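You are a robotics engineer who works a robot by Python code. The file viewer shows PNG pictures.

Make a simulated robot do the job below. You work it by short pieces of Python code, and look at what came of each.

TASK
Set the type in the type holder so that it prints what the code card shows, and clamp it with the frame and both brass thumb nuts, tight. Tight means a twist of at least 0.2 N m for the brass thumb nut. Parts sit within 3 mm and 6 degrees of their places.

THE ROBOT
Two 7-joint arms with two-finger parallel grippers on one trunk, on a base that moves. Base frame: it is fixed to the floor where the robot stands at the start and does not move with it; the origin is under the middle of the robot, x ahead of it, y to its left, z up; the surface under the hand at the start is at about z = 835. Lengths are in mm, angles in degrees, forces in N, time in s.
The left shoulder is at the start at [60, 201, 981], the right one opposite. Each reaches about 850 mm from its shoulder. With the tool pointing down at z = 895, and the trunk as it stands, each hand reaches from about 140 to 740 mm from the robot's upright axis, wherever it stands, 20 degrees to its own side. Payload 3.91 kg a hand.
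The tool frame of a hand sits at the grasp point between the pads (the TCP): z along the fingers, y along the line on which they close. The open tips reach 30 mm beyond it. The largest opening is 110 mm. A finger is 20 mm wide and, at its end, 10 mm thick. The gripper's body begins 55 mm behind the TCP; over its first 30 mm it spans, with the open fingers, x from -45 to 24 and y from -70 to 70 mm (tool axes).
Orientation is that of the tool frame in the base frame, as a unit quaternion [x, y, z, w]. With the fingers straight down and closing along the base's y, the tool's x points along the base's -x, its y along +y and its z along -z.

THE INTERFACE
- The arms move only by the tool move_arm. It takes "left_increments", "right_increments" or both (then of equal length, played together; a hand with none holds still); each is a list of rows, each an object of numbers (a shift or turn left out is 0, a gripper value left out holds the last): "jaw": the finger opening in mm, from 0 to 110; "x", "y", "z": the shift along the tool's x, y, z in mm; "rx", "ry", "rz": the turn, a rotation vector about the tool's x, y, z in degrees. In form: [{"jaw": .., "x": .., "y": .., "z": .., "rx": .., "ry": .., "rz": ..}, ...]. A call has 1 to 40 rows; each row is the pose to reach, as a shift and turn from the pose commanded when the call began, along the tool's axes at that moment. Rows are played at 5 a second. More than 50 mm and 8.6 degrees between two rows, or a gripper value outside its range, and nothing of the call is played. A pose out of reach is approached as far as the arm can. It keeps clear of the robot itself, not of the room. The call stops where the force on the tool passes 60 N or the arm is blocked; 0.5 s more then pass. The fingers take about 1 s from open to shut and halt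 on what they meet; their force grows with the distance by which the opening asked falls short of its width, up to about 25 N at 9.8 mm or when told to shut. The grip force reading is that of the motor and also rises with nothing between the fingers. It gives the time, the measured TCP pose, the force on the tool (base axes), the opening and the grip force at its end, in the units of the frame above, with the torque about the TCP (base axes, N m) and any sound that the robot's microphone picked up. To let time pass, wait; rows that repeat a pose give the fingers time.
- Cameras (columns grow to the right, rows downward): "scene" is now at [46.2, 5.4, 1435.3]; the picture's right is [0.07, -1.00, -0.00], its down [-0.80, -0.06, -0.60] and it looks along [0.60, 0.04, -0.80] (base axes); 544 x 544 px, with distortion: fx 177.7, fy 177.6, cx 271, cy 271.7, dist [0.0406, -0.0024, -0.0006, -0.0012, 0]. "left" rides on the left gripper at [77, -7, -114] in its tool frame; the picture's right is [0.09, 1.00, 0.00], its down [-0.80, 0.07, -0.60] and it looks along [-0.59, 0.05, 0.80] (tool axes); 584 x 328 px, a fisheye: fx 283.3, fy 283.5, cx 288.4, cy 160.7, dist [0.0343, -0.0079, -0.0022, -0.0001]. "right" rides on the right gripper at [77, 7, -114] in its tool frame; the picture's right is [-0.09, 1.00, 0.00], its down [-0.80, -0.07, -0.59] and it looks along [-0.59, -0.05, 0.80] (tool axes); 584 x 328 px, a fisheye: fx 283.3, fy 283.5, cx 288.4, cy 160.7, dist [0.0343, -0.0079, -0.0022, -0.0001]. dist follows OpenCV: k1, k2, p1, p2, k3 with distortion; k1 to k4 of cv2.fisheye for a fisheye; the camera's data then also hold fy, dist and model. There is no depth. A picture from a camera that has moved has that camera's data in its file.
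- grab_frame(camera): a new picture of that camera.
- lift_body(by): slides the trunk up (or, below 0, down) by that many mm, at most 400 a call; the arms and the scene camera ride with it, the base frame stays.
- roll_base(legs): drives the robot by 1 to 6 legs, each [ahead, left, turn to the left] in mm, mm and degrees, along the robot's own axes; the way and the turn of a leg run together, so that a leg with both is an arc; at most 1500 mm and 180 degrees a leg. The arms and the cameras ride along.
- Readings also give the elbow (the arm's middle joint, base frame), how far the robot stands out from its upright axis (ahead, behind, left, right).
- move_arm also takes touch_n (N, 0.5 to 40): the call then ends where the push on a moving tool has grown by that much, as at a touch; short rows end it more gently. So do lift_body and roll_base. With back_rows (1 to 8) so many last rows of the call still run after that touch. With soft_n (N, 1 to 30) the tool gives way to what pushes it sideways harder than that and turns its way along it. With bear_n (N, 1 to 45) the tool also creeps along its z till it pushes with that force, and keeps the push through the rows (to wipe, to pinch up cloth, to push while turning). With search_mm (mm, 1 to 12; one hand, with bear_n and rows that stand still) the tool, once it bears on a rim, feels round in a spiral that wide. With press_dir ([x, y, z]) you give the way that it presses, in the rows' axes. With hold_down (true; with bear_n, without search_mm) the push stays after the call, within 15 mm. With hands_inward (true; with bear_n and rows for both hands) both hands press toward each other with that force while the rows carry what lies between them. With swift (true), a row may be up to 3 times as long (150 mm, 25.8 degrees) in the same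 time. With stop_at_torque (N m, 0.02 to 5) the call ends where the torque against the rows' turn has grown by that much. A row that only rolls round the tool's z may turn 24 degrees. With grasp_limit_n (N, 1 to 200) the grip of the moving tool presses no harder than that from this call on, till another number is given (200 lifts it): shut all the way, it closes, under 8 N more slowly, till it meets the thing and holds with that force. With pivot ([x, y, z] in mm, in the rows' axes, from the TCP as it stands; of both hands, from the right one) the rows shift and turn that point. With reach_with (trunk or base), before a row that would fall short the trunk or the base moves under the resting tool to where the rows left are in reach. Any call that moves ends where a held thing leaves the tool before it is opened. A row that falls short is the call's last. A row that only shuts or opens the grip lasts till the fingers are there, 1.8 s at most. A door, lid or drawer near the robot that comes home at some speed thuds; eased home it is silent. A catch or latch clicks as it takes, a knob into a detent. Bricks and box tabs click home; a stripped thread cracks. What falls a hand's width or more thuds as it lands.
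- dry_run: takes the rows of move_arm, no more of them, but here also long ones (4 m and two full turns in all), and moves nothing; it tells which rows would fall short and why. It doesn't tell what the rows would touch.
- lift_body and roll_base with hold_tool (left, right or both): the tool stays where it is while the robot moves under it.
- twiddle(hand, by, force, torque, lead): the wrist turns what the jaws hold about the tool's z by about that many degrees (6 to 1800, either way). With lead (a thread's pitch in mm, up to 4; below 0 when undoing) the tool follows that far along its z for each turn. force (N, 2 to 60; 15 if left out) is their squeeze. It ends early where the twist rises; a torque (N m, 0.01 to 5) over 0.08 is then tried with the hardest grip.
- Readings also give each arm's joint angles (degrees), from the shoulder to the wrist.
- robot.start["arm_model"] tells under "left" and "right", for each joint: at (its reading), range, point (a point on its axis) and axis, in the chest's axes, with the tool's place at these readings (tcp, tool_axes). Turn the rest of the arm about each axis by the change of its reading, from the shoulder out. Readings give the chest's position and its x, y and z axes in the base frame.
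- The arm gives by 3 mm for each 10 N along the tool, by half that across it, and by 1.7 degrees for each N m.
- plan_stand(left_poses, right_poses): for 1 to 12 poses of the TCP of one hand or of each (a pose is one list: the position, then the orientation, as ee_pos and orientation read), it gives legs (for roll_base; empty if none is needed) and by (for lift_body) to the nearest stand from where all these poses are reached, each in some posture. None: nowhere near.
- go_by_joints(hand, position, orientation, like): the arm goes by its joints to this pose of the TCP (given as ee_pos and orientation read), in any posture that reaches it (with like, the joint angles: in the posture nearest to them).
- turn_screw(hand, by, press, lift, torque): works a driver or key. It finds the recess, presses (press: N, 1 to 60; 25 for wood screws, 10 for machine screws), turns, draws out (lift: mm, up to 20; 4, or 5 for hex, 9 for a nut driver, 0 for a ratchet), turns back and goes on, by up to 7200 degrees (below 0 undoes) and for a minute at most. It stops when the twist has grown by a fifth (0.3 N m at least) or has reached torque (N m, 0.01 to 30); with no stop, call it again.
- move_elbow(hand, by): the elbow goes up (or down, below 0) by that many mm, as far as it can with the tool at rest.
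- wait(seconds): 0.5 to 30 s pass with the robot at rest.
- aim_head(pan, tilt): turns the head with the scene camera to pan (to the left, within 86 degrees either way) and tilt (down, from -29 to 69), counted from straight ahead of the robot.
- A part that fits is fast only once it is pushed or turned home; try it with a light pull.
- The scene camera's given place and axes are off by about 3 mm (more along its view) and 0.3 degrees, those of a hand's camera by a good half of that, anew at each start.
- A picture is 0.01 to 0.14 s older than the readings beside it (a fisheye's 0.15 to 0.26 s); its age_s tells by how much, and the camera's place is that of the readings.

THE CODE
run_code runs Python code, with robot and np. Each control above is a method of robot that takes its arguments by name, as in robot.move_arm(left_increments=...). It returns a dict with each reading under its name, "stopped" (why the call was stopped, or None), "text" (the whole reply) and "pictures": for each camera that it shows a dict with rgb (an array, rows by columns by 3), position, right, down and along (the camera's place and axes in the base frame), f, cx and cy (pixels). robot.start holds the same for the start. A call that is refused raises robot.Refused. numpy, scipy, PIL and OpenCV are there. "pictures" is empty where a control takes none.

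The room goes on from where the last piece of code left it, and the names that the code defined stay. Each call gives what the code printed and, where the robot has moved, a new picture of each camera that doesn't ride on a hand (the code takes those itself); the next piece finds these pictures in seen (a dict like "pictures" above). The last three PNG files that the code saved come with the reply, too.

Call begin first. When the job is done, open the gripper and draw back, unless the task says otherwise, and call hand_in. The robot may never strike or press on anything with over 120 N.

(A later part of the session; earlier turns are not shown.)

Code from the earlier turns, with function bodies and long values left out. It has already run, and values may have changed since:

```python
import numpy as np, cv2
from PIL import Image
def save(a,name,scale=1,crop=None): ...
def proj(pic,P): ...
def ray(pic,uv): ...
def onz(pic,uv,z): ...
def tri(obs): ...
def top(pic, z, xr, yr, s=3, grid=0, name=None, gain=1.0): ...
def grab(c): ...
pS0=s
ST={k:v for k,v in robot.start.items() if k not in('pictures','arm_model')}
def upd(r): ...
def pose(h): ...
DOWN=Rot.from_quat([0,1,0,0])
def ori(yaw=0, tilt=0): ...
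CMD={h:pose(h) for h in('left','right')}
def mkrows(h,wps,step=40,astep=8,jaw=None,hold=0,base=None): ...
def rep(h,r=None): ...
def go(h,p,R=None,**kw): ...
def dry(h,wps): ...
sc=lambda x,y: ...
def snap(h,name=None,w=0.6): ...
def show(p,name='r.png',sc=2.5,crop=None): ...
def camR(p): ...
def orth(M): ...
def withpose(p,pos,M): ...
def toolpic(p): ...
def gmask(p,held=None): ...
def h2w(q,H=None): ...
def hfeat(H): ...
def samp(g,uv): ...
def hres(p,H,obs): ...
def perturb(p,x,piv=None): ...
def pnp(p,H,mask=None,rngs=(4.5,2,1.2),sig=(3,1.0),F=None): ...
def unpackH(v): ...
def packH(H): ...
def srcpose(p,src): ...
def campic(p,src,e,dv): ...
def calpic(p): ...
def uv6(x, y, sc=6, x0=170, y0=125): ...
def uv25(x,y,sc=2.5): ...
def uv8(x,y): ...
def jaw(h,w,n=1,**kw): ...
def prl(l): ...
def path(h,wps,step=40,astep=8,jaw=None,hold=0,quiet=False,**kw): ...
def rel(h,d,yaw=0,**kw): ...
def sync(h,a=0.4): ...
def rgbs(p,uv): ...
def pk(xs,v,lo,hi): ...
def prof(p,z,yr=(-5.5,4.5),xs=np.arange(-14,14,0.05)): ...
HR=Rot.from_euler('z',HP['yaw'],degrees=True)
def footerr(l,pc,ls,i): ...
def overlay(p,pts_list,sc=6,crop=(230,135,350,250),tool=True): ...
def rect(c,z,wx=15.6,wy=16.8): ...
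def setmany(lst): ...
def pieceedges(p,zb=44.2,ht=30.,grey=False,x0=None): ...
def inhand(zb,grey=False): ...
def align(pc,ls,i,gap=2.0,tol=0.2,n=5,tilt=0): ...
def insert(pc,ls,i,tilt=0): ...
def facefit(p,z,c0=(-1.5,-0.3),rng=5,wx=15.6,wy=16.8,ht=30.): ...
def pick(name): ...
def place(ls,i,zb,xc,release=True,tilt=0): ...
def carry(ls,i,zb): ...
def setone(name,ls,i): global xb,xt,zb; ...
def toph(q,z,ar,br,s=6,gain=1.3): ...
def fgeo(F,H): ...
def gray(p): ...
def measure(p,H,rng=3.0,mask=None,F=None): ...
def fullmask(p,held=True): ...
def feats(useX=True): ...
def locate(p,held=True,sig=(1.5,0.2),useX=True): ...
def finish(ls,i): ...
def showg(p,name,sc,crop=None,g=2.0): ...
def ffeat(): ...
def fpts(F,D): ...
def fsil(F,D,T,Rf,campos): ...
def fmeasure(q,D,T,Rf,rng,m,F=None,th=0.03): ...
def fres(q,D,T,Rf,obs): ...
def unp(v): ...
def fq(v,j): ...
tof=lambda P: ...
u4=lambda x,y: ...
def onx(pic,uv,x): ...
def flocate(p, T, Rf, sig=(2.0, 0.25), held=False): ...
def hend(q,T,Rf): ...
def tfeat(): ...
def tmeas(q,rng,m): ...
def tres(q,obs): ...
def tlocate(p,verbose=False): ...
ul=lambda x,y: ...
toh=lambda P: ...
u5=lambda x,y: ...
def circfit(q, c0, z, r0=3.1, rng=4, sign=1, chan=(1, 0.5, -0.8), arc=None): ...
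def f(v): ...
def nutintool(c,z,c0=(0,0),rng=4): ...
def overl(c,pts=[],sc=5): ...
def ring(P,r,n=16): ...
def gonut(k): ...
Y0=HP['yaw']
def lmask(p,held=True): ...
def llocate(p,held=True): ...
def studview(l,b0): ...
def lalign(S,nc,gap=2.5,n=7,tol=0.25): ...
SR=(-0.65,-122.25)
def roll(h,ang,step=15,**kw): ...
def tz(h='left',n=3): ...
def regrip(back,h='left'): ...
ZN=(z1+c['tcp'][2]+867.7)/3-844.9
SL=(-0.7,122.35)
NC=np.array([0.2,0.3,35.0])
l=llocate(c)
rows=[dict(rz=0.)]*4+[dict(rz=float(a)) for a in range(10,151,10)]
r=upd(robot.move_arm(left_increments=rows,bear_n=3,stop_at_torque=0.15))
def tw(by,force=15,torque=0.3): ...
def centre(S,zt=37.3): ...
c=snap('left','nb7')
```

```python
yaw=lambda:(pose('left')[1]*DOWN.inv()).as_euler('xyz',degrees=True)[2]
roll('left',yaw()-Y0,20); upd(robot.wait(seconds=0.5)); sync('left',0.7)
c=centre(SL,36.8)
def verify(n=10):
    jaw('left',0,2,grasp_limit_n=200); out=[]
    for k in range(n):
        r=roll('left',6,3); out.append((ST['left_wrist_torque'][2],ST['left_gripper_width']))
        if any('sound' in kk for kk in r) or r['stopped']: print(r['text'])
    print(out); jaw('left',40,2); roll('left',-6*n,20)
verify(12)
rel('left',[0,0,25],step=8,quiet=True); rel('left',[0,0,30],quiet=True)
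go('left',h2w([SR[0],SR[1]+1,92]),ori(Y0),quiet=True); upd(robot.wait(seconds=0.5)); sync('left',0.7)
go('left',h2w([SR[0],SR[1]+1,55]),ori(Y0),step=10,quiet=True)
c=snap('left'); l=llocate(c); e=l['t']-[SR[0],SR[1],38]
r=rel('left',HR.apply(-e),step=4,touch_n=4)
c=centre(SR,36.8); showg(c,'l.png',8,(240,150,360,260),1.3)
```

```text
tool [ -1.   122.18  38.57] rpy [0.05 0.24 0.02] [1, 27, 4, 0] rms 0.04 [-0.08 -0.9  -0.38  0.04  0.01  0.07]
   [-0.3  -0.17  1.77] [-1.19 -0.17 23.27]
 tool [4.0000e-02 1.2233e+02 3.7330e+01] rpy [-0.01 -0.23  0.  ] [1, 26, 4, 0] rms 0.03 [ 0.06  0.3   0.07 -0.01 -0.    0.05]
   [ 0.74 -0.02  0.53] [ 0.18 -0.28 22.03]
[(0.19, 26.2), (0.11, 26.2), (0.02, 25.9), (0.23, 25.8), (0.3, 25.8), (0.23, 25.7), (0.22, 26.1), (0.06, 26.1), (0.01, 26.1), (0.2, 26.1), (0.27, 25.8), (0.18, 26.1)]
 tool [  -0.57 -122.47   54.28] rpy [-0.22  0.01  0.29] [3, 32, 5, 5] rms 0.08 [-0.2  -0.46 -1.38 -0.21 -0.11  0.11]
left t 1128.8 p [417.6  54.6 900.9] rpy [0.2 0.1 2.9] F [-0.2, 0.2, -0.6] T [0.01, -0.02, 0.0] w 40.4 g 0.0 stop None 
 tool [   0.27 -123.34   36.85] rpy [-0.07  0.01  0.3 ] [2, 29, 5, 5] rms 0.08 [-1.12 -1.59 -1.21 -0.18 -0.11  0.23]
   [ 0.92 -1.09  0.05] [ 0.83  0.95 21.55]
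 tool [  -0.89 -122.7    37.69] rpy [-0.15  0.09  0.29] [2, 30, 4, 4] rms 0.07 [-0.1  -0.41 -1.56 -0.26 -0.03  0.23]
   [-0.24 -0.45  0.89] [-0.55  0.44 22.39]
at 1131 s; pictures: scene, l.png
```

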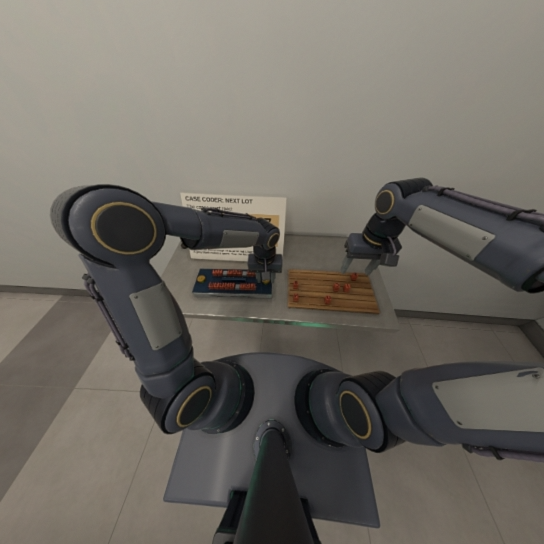

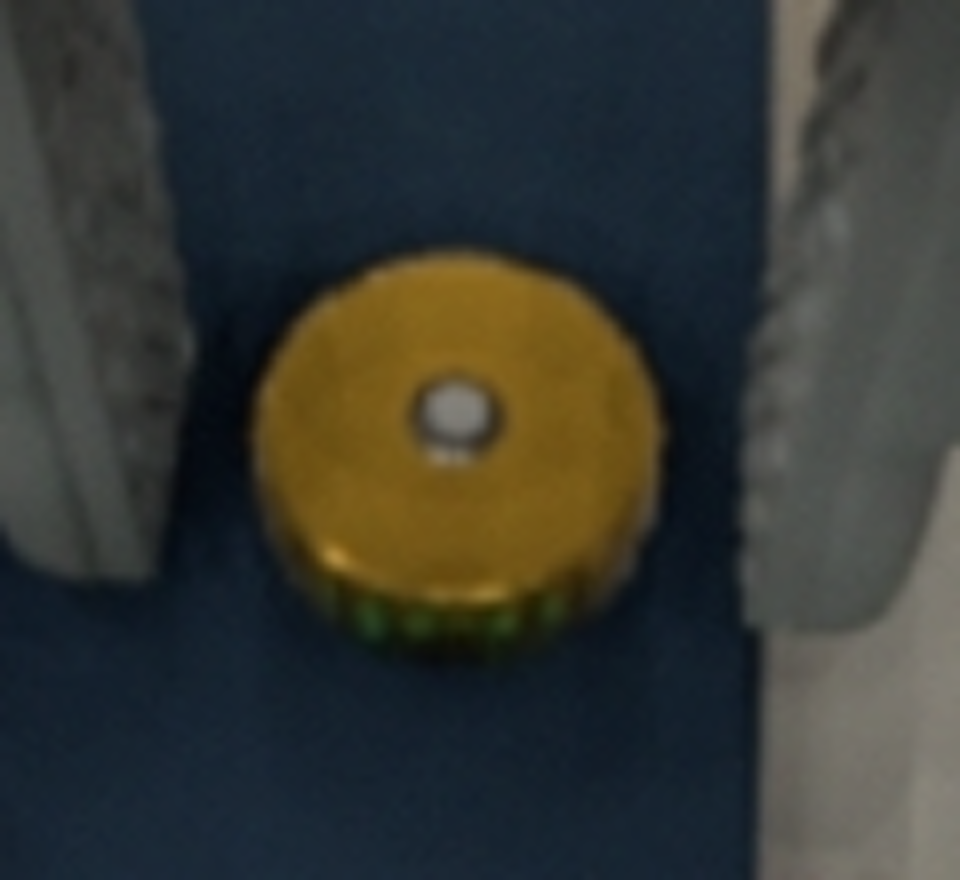

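```python
tw(180,force=22,torque=0.3)
roll('left',yaw()-Y0,20); upd(robot.wait(seconds=0.5)); sync('left',0.7)
c=centre(SR,36.8)
verify(12)
rel('left',[0,0,25],step=8,quiet=True); rel('left',[0,0,50],quiet=True)
```

```text
time_s: 1139.6
left_ee_pos: [415.2, 54.2, 902.1]
left_orientation: [1.0, 0.024, 0.001, -0.001]
left_ft_force: [-0.3, 0.4, -0.6]
left_mean force: [-0.14, -0.01, 0.35]
left_wrist_torque: [0.0, 0.01, 0.01]
left_gripper_width: 40.8
left_grip_force: 0.0
left_joint angles: [-2.1, 35.7, 33.6, 103.7, -40.6, 64.2, -120.8]
left_elbow: [257.3, 288.7, 1242.5]
fingers rolled: 180.0
strokes: 2
[  -0.84 -121.9    39.16]
 tool [  -0.22 -122.67   36.44] rpy [ 0.15 -0.05 -0.26] [2, 29, 5, 4] rms 0.06 [-0.74  0.36 -0.62 -0.08 -0.16  0.13]
   [ 0.43 -0.42 -0.36] [ 0.61  0.04 21.14]
 tool [  -0.3  -122.81   36.79] rpy [-0.32  0.01  0.24] [2, 29, 5, 4] rms 0.06 [-0.72  0.42 -0.77 -0.09 -0.23  0.06]
   [ 0.35 -0.56 -0.01] [ 0.48  0.44 21.49]
[(0.17, 25.8), (0.13, 25.9), (0.03, 26.0), (0.16, 25.9), (0.31, 26.0), (0.15, 26.4), (0.13, 26.0), (0.04, 26.0), (0.09, 25.8), (0.29, 25.8), (0.23, 26.2), (0.13, 26.5)]
at 1159 s; pictures: scene
```

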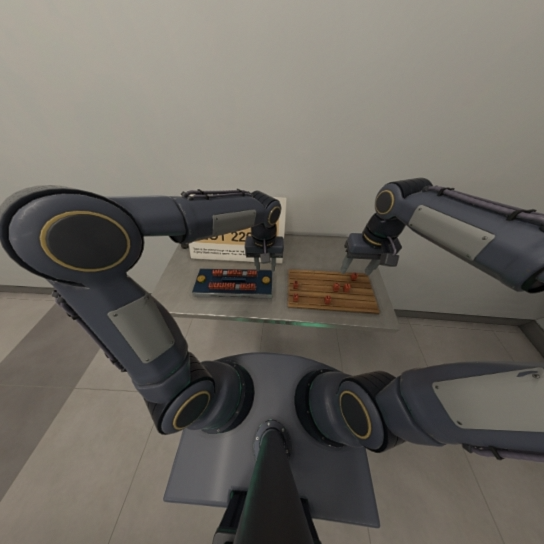

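```python
print([ (k,ST[k]) for k in ST if k not in robot.start and k!='text'])
go('left',(380,176,985),ori(0,0),jaw=110,quiet=True)
go('left',(410,176,1000),ori(Y0,15),hold=1,quiet=True); a=snap('left','z1')
im,A,B=toph(calpic(a),20.5,(-75,75),(-160,160),4.4); Image.fromarray(im[:,::-1]).save('t.png')
go('left',(310,176,985),ori(Y0,-20),quiet=True)
go('left',(300,176,930),ori(Y0,-38),hold=1,quiet=True); b=snap('left','z2'); rep('left'); showg(b,'l.png',3.6,(80,120,500,328),1.3)
```

```text
[('left_mean force', [0.23, 0.16, -0.44]), ('right_mean force', [-0.14, -0.38, -0.07]), ("right joints allow a turn about the tool's z of", [150.0, -190.0]), ("left joints allow a turn about the tool's z of", [250.0, -200.0]), ('stopped in row 9 (right hand)', "the force on the tool changed by as much as was asked; the commanded pose now lies on the row's line, as far along as the tool got"), ('stopped in row 10 (right hand)', "the force on the tool changed by as much as was asked; the commanded pose now lies on the row's line, as far along as the tool got"), ('stopped in row 7 (right hand)', "the force on the tool changed by as much as was asked; the commanded pose now lies on the row's line, as far along as the tool got"), ('stopped in row 14 (right hand)', "the force on the tool changed by as much as was asked; the commanded pose now lies on the row's line, as far along as the tool got"), ('stopped in row 13 (right hand)', "the force on the tool changed by as much as was asked; the commanded pose now lies on the row's line, as far along as the tool got"), ('stopped in row 3 (right hand)', "the force on the tool changed by as much as was asked; the commanded pose now lies on the row's line, as far along as the tool got"), ('stopped in row 4 (right hand)', "the force on the tool changed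 by as much as was asked; the commanded pose now lies on the row's line, as far along as the tool got"), ('stopped in row 6 (right hand)', "the force on the tool changed by as much as was asked; the commanded pose now lies on the row's line, as far along as the tool got"), ('stopped in row 5 (right hand)', "the force on the tool changed by as much as was asked; the commanded pose now lies on the row's line, as far along as the tool got"), ('stopped in row 12 (right hand)', "the force on the tool changed by as much as was asked; the commanded pose now lies on the row's line, as far along as the tool got"), ('stopped in row 8 (right hand)', "the force on the tool changed by as much as was asked; the commanded pose now lies on the row's line, as far along as the tool got"), ('stopped in row 18 (right hand)', "the force on the tool changed by as much as was asked; the commanded pose now lies on the row's line, as far along as the tool got"), ('stopped in row 4 (left hand)', "the force on the tool changed by as much as was asked; the commanded pose now lies on the row's line, as far along as the tool got"), ('fingers rolled', 180.0), ('strokes', 2), ('stopped in row 10 (left hand)', 'the torque grew by the amount asked; the commanded pose is now the measured one'), ('stopped in row 8 (left hand)', 'the torque grew by the amount asked; the commanded pose is now the measured one'), ('stopped in row 15 (left hand)', "the force on the tool changed by as much as was asked; the commanded pose now lies on the row's line, as far along as the tool got")]
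left t 1164.8 p [297.1 178.8 929.5] rpy [ -0.4 -38.    2.8] F [0.8, -0.1, -1.3] T [0.0, -0.01, -0.01] w 109.9 g 0.1 stop None
at 1165 s; pictures: scene, t.png, l.png
```

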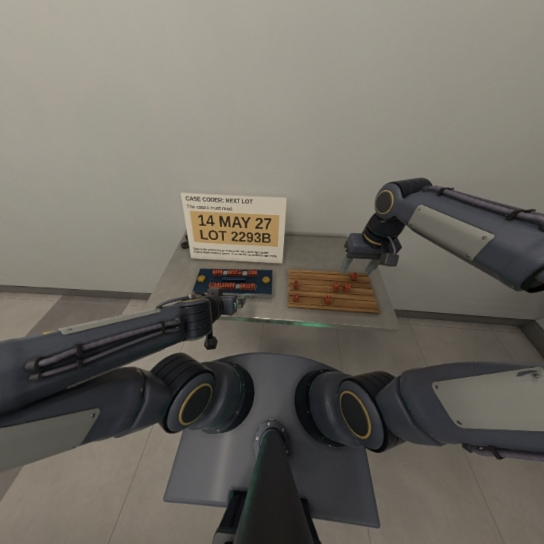

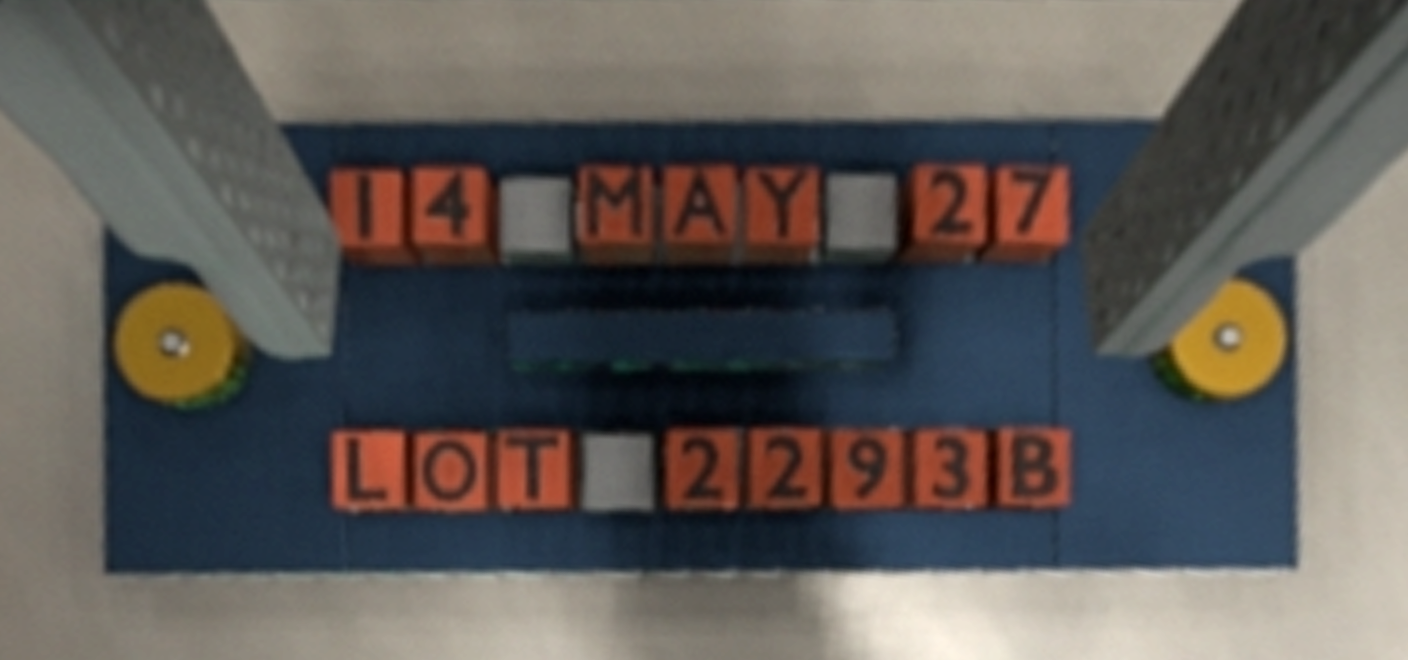

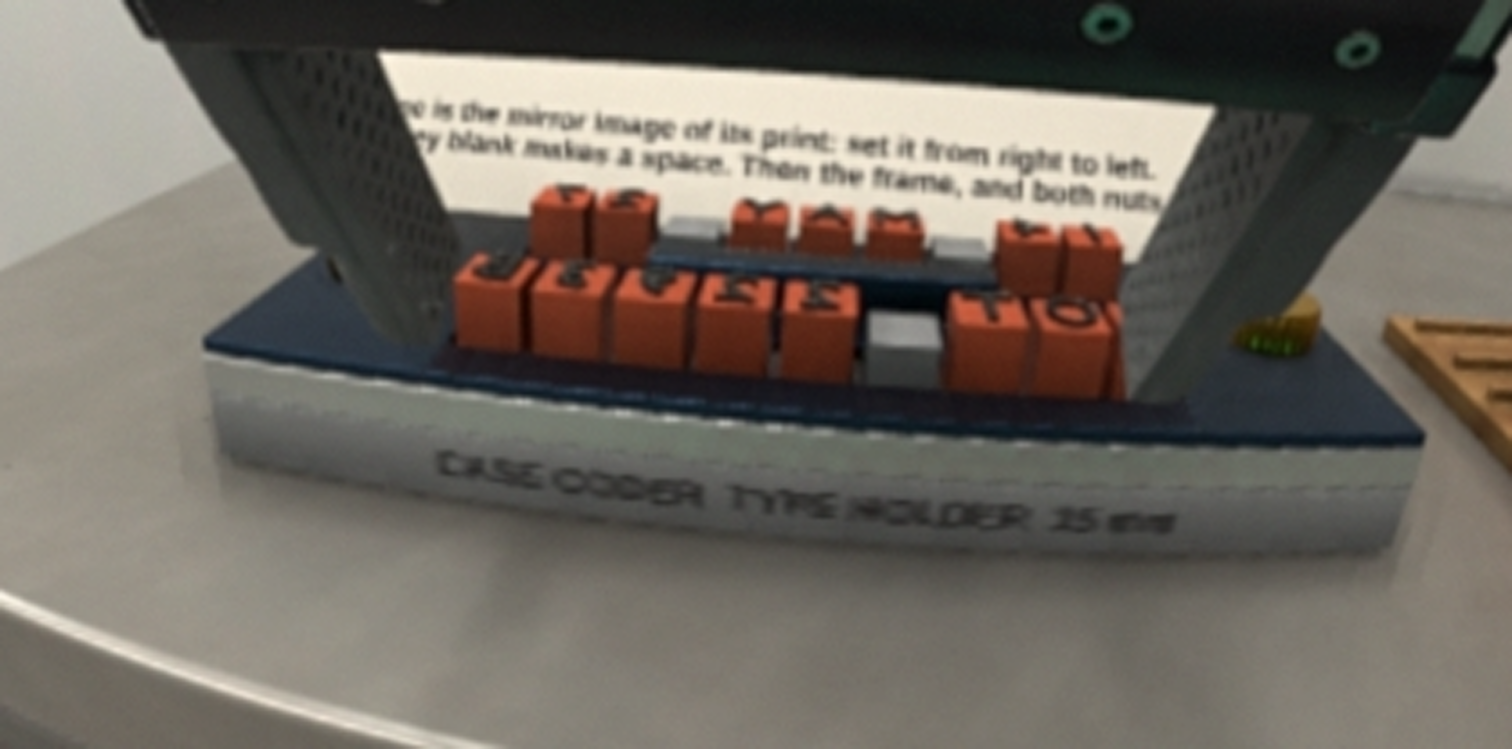

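```python
ims=[]
for y in(60,295):
    go('left',(305,y,925),ori(Y0,-38),hold=1,quiet=True); b=snap('left'); ims.append(overlay(b,[],7,(245,150,350,240)))
Image.fromarray(np.hstack(ims)).save('l.png')
path('left',[((320,300,1010),ori(0,-15)),((330,400,1090),ori(0,0))],jaw=110,quiet=True)
go('right',(420,-190,1060),ori(0,15),jaw=110,hold=1,quiet=True); c=snap('right'); top(calpic(c),874,(320,510),(-370,-20),3.5,0,'t.png',gain=1.3)
go('right',(360,-260,1100),ori(0,0),hold=1,quiet=True); rep('right'); rep('left')
s1=grab('scene')
Image.fromarray(np.vstack([cv2.resize(p['rgb'][185:335,140:410],None,fx=4,fy=4,interpolation=cv2.INTER_CUBIC) for p in(pS0,s1)])).save('s.png')
```

```text
right t 1175.0 p [ 360.7 -260.7 1101. ] rpy [ 0.5 -0.1 -0. ] F [0.5, 0.2, -0.1] T [0.0, -0.03, 0.0] w 110.1 g 0.1 stop None 
left t 1175.0 p [ 329.6  400.3 1090.2] rpy [ 0.  -0.1 -0.2] F [0.0, -0.1, -0.5] T [-0.02, 0.02, -0.06] w 109.9 g 0.0 stop None
at 1175 s; pictures: scene, l.png, t.png, s.png
```

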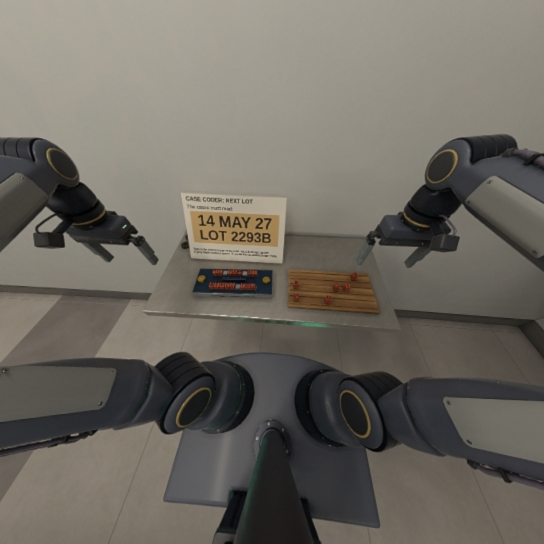

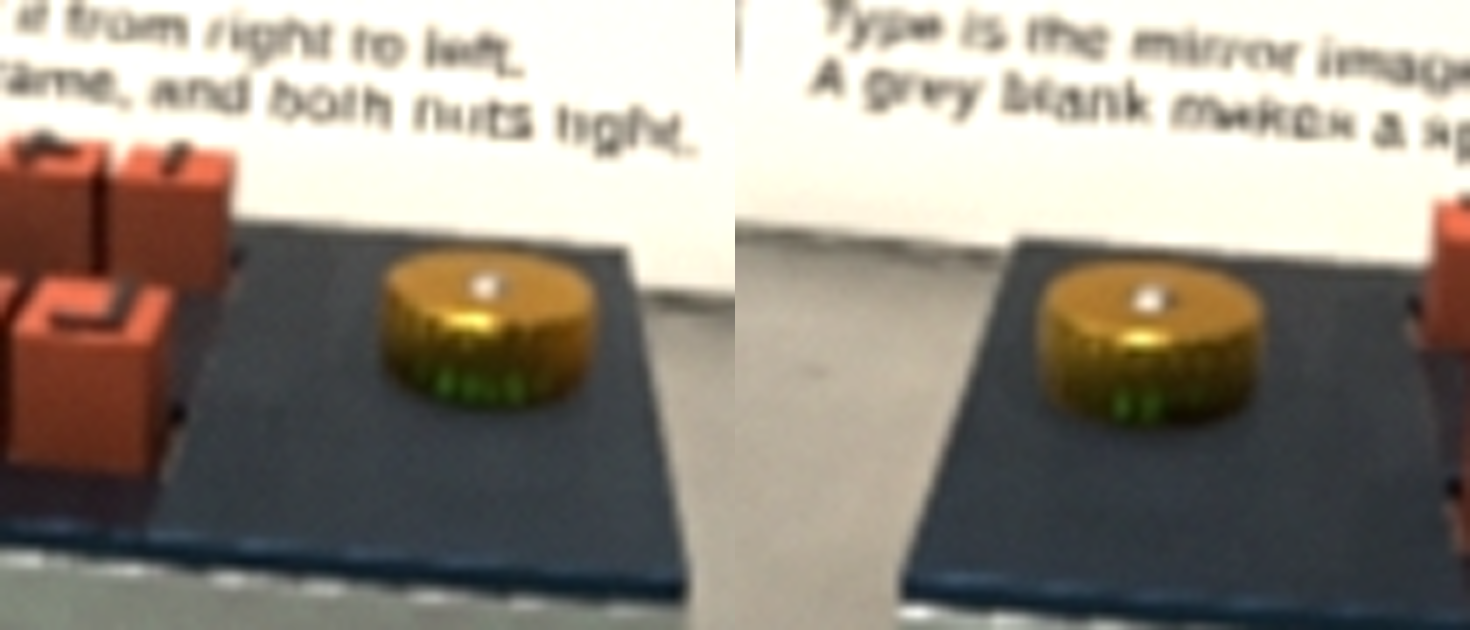

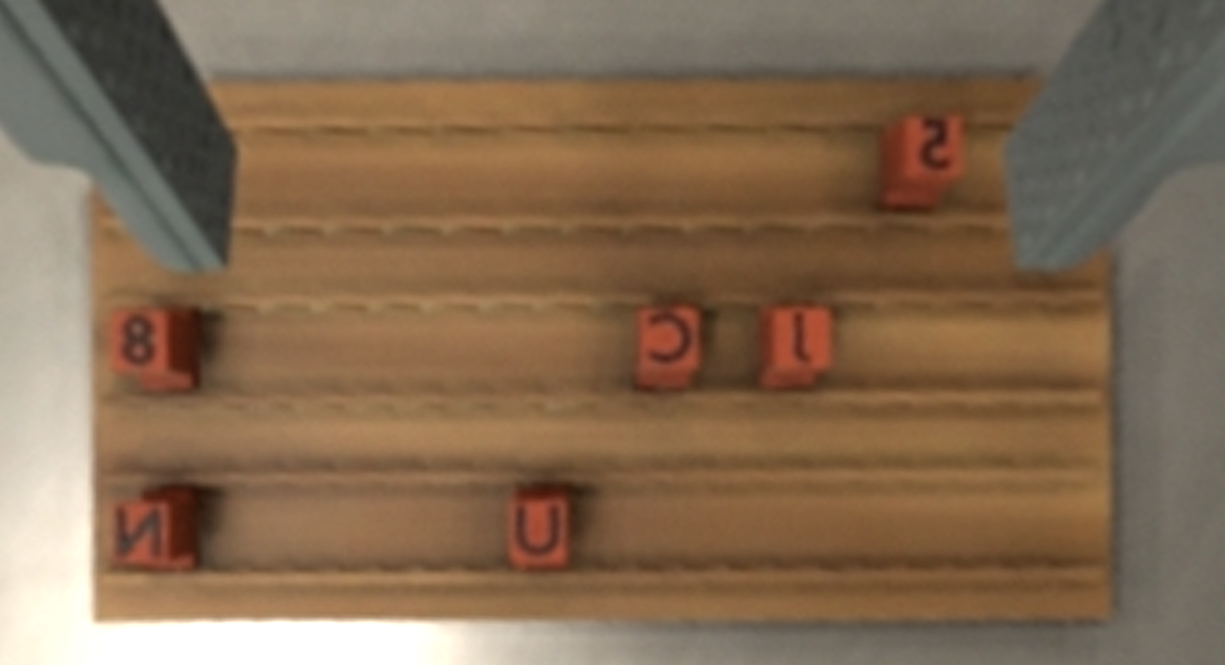

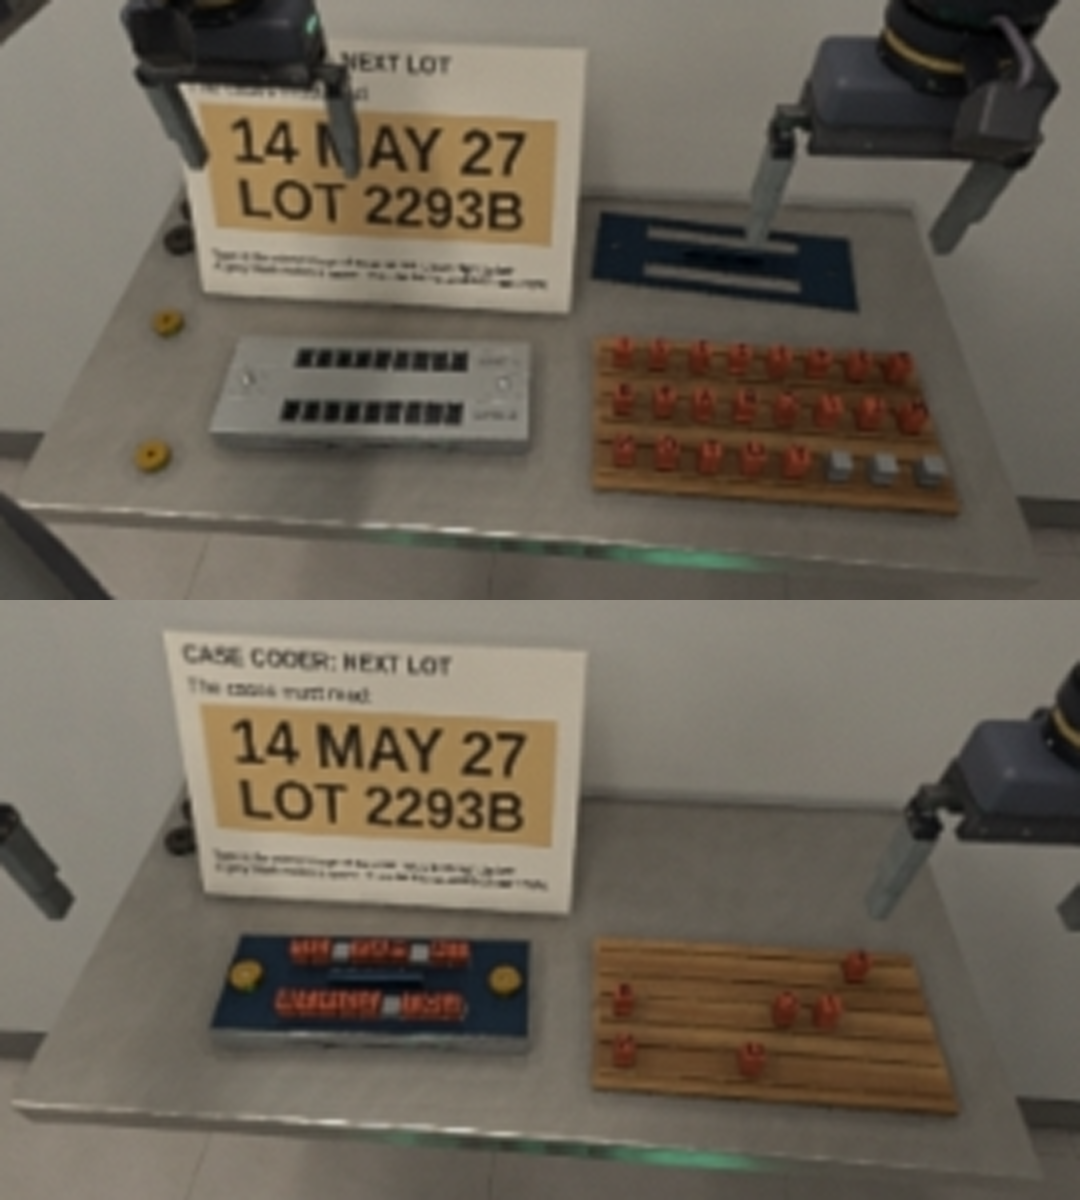

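Request:
hand_in()

```text
Handed in.
```

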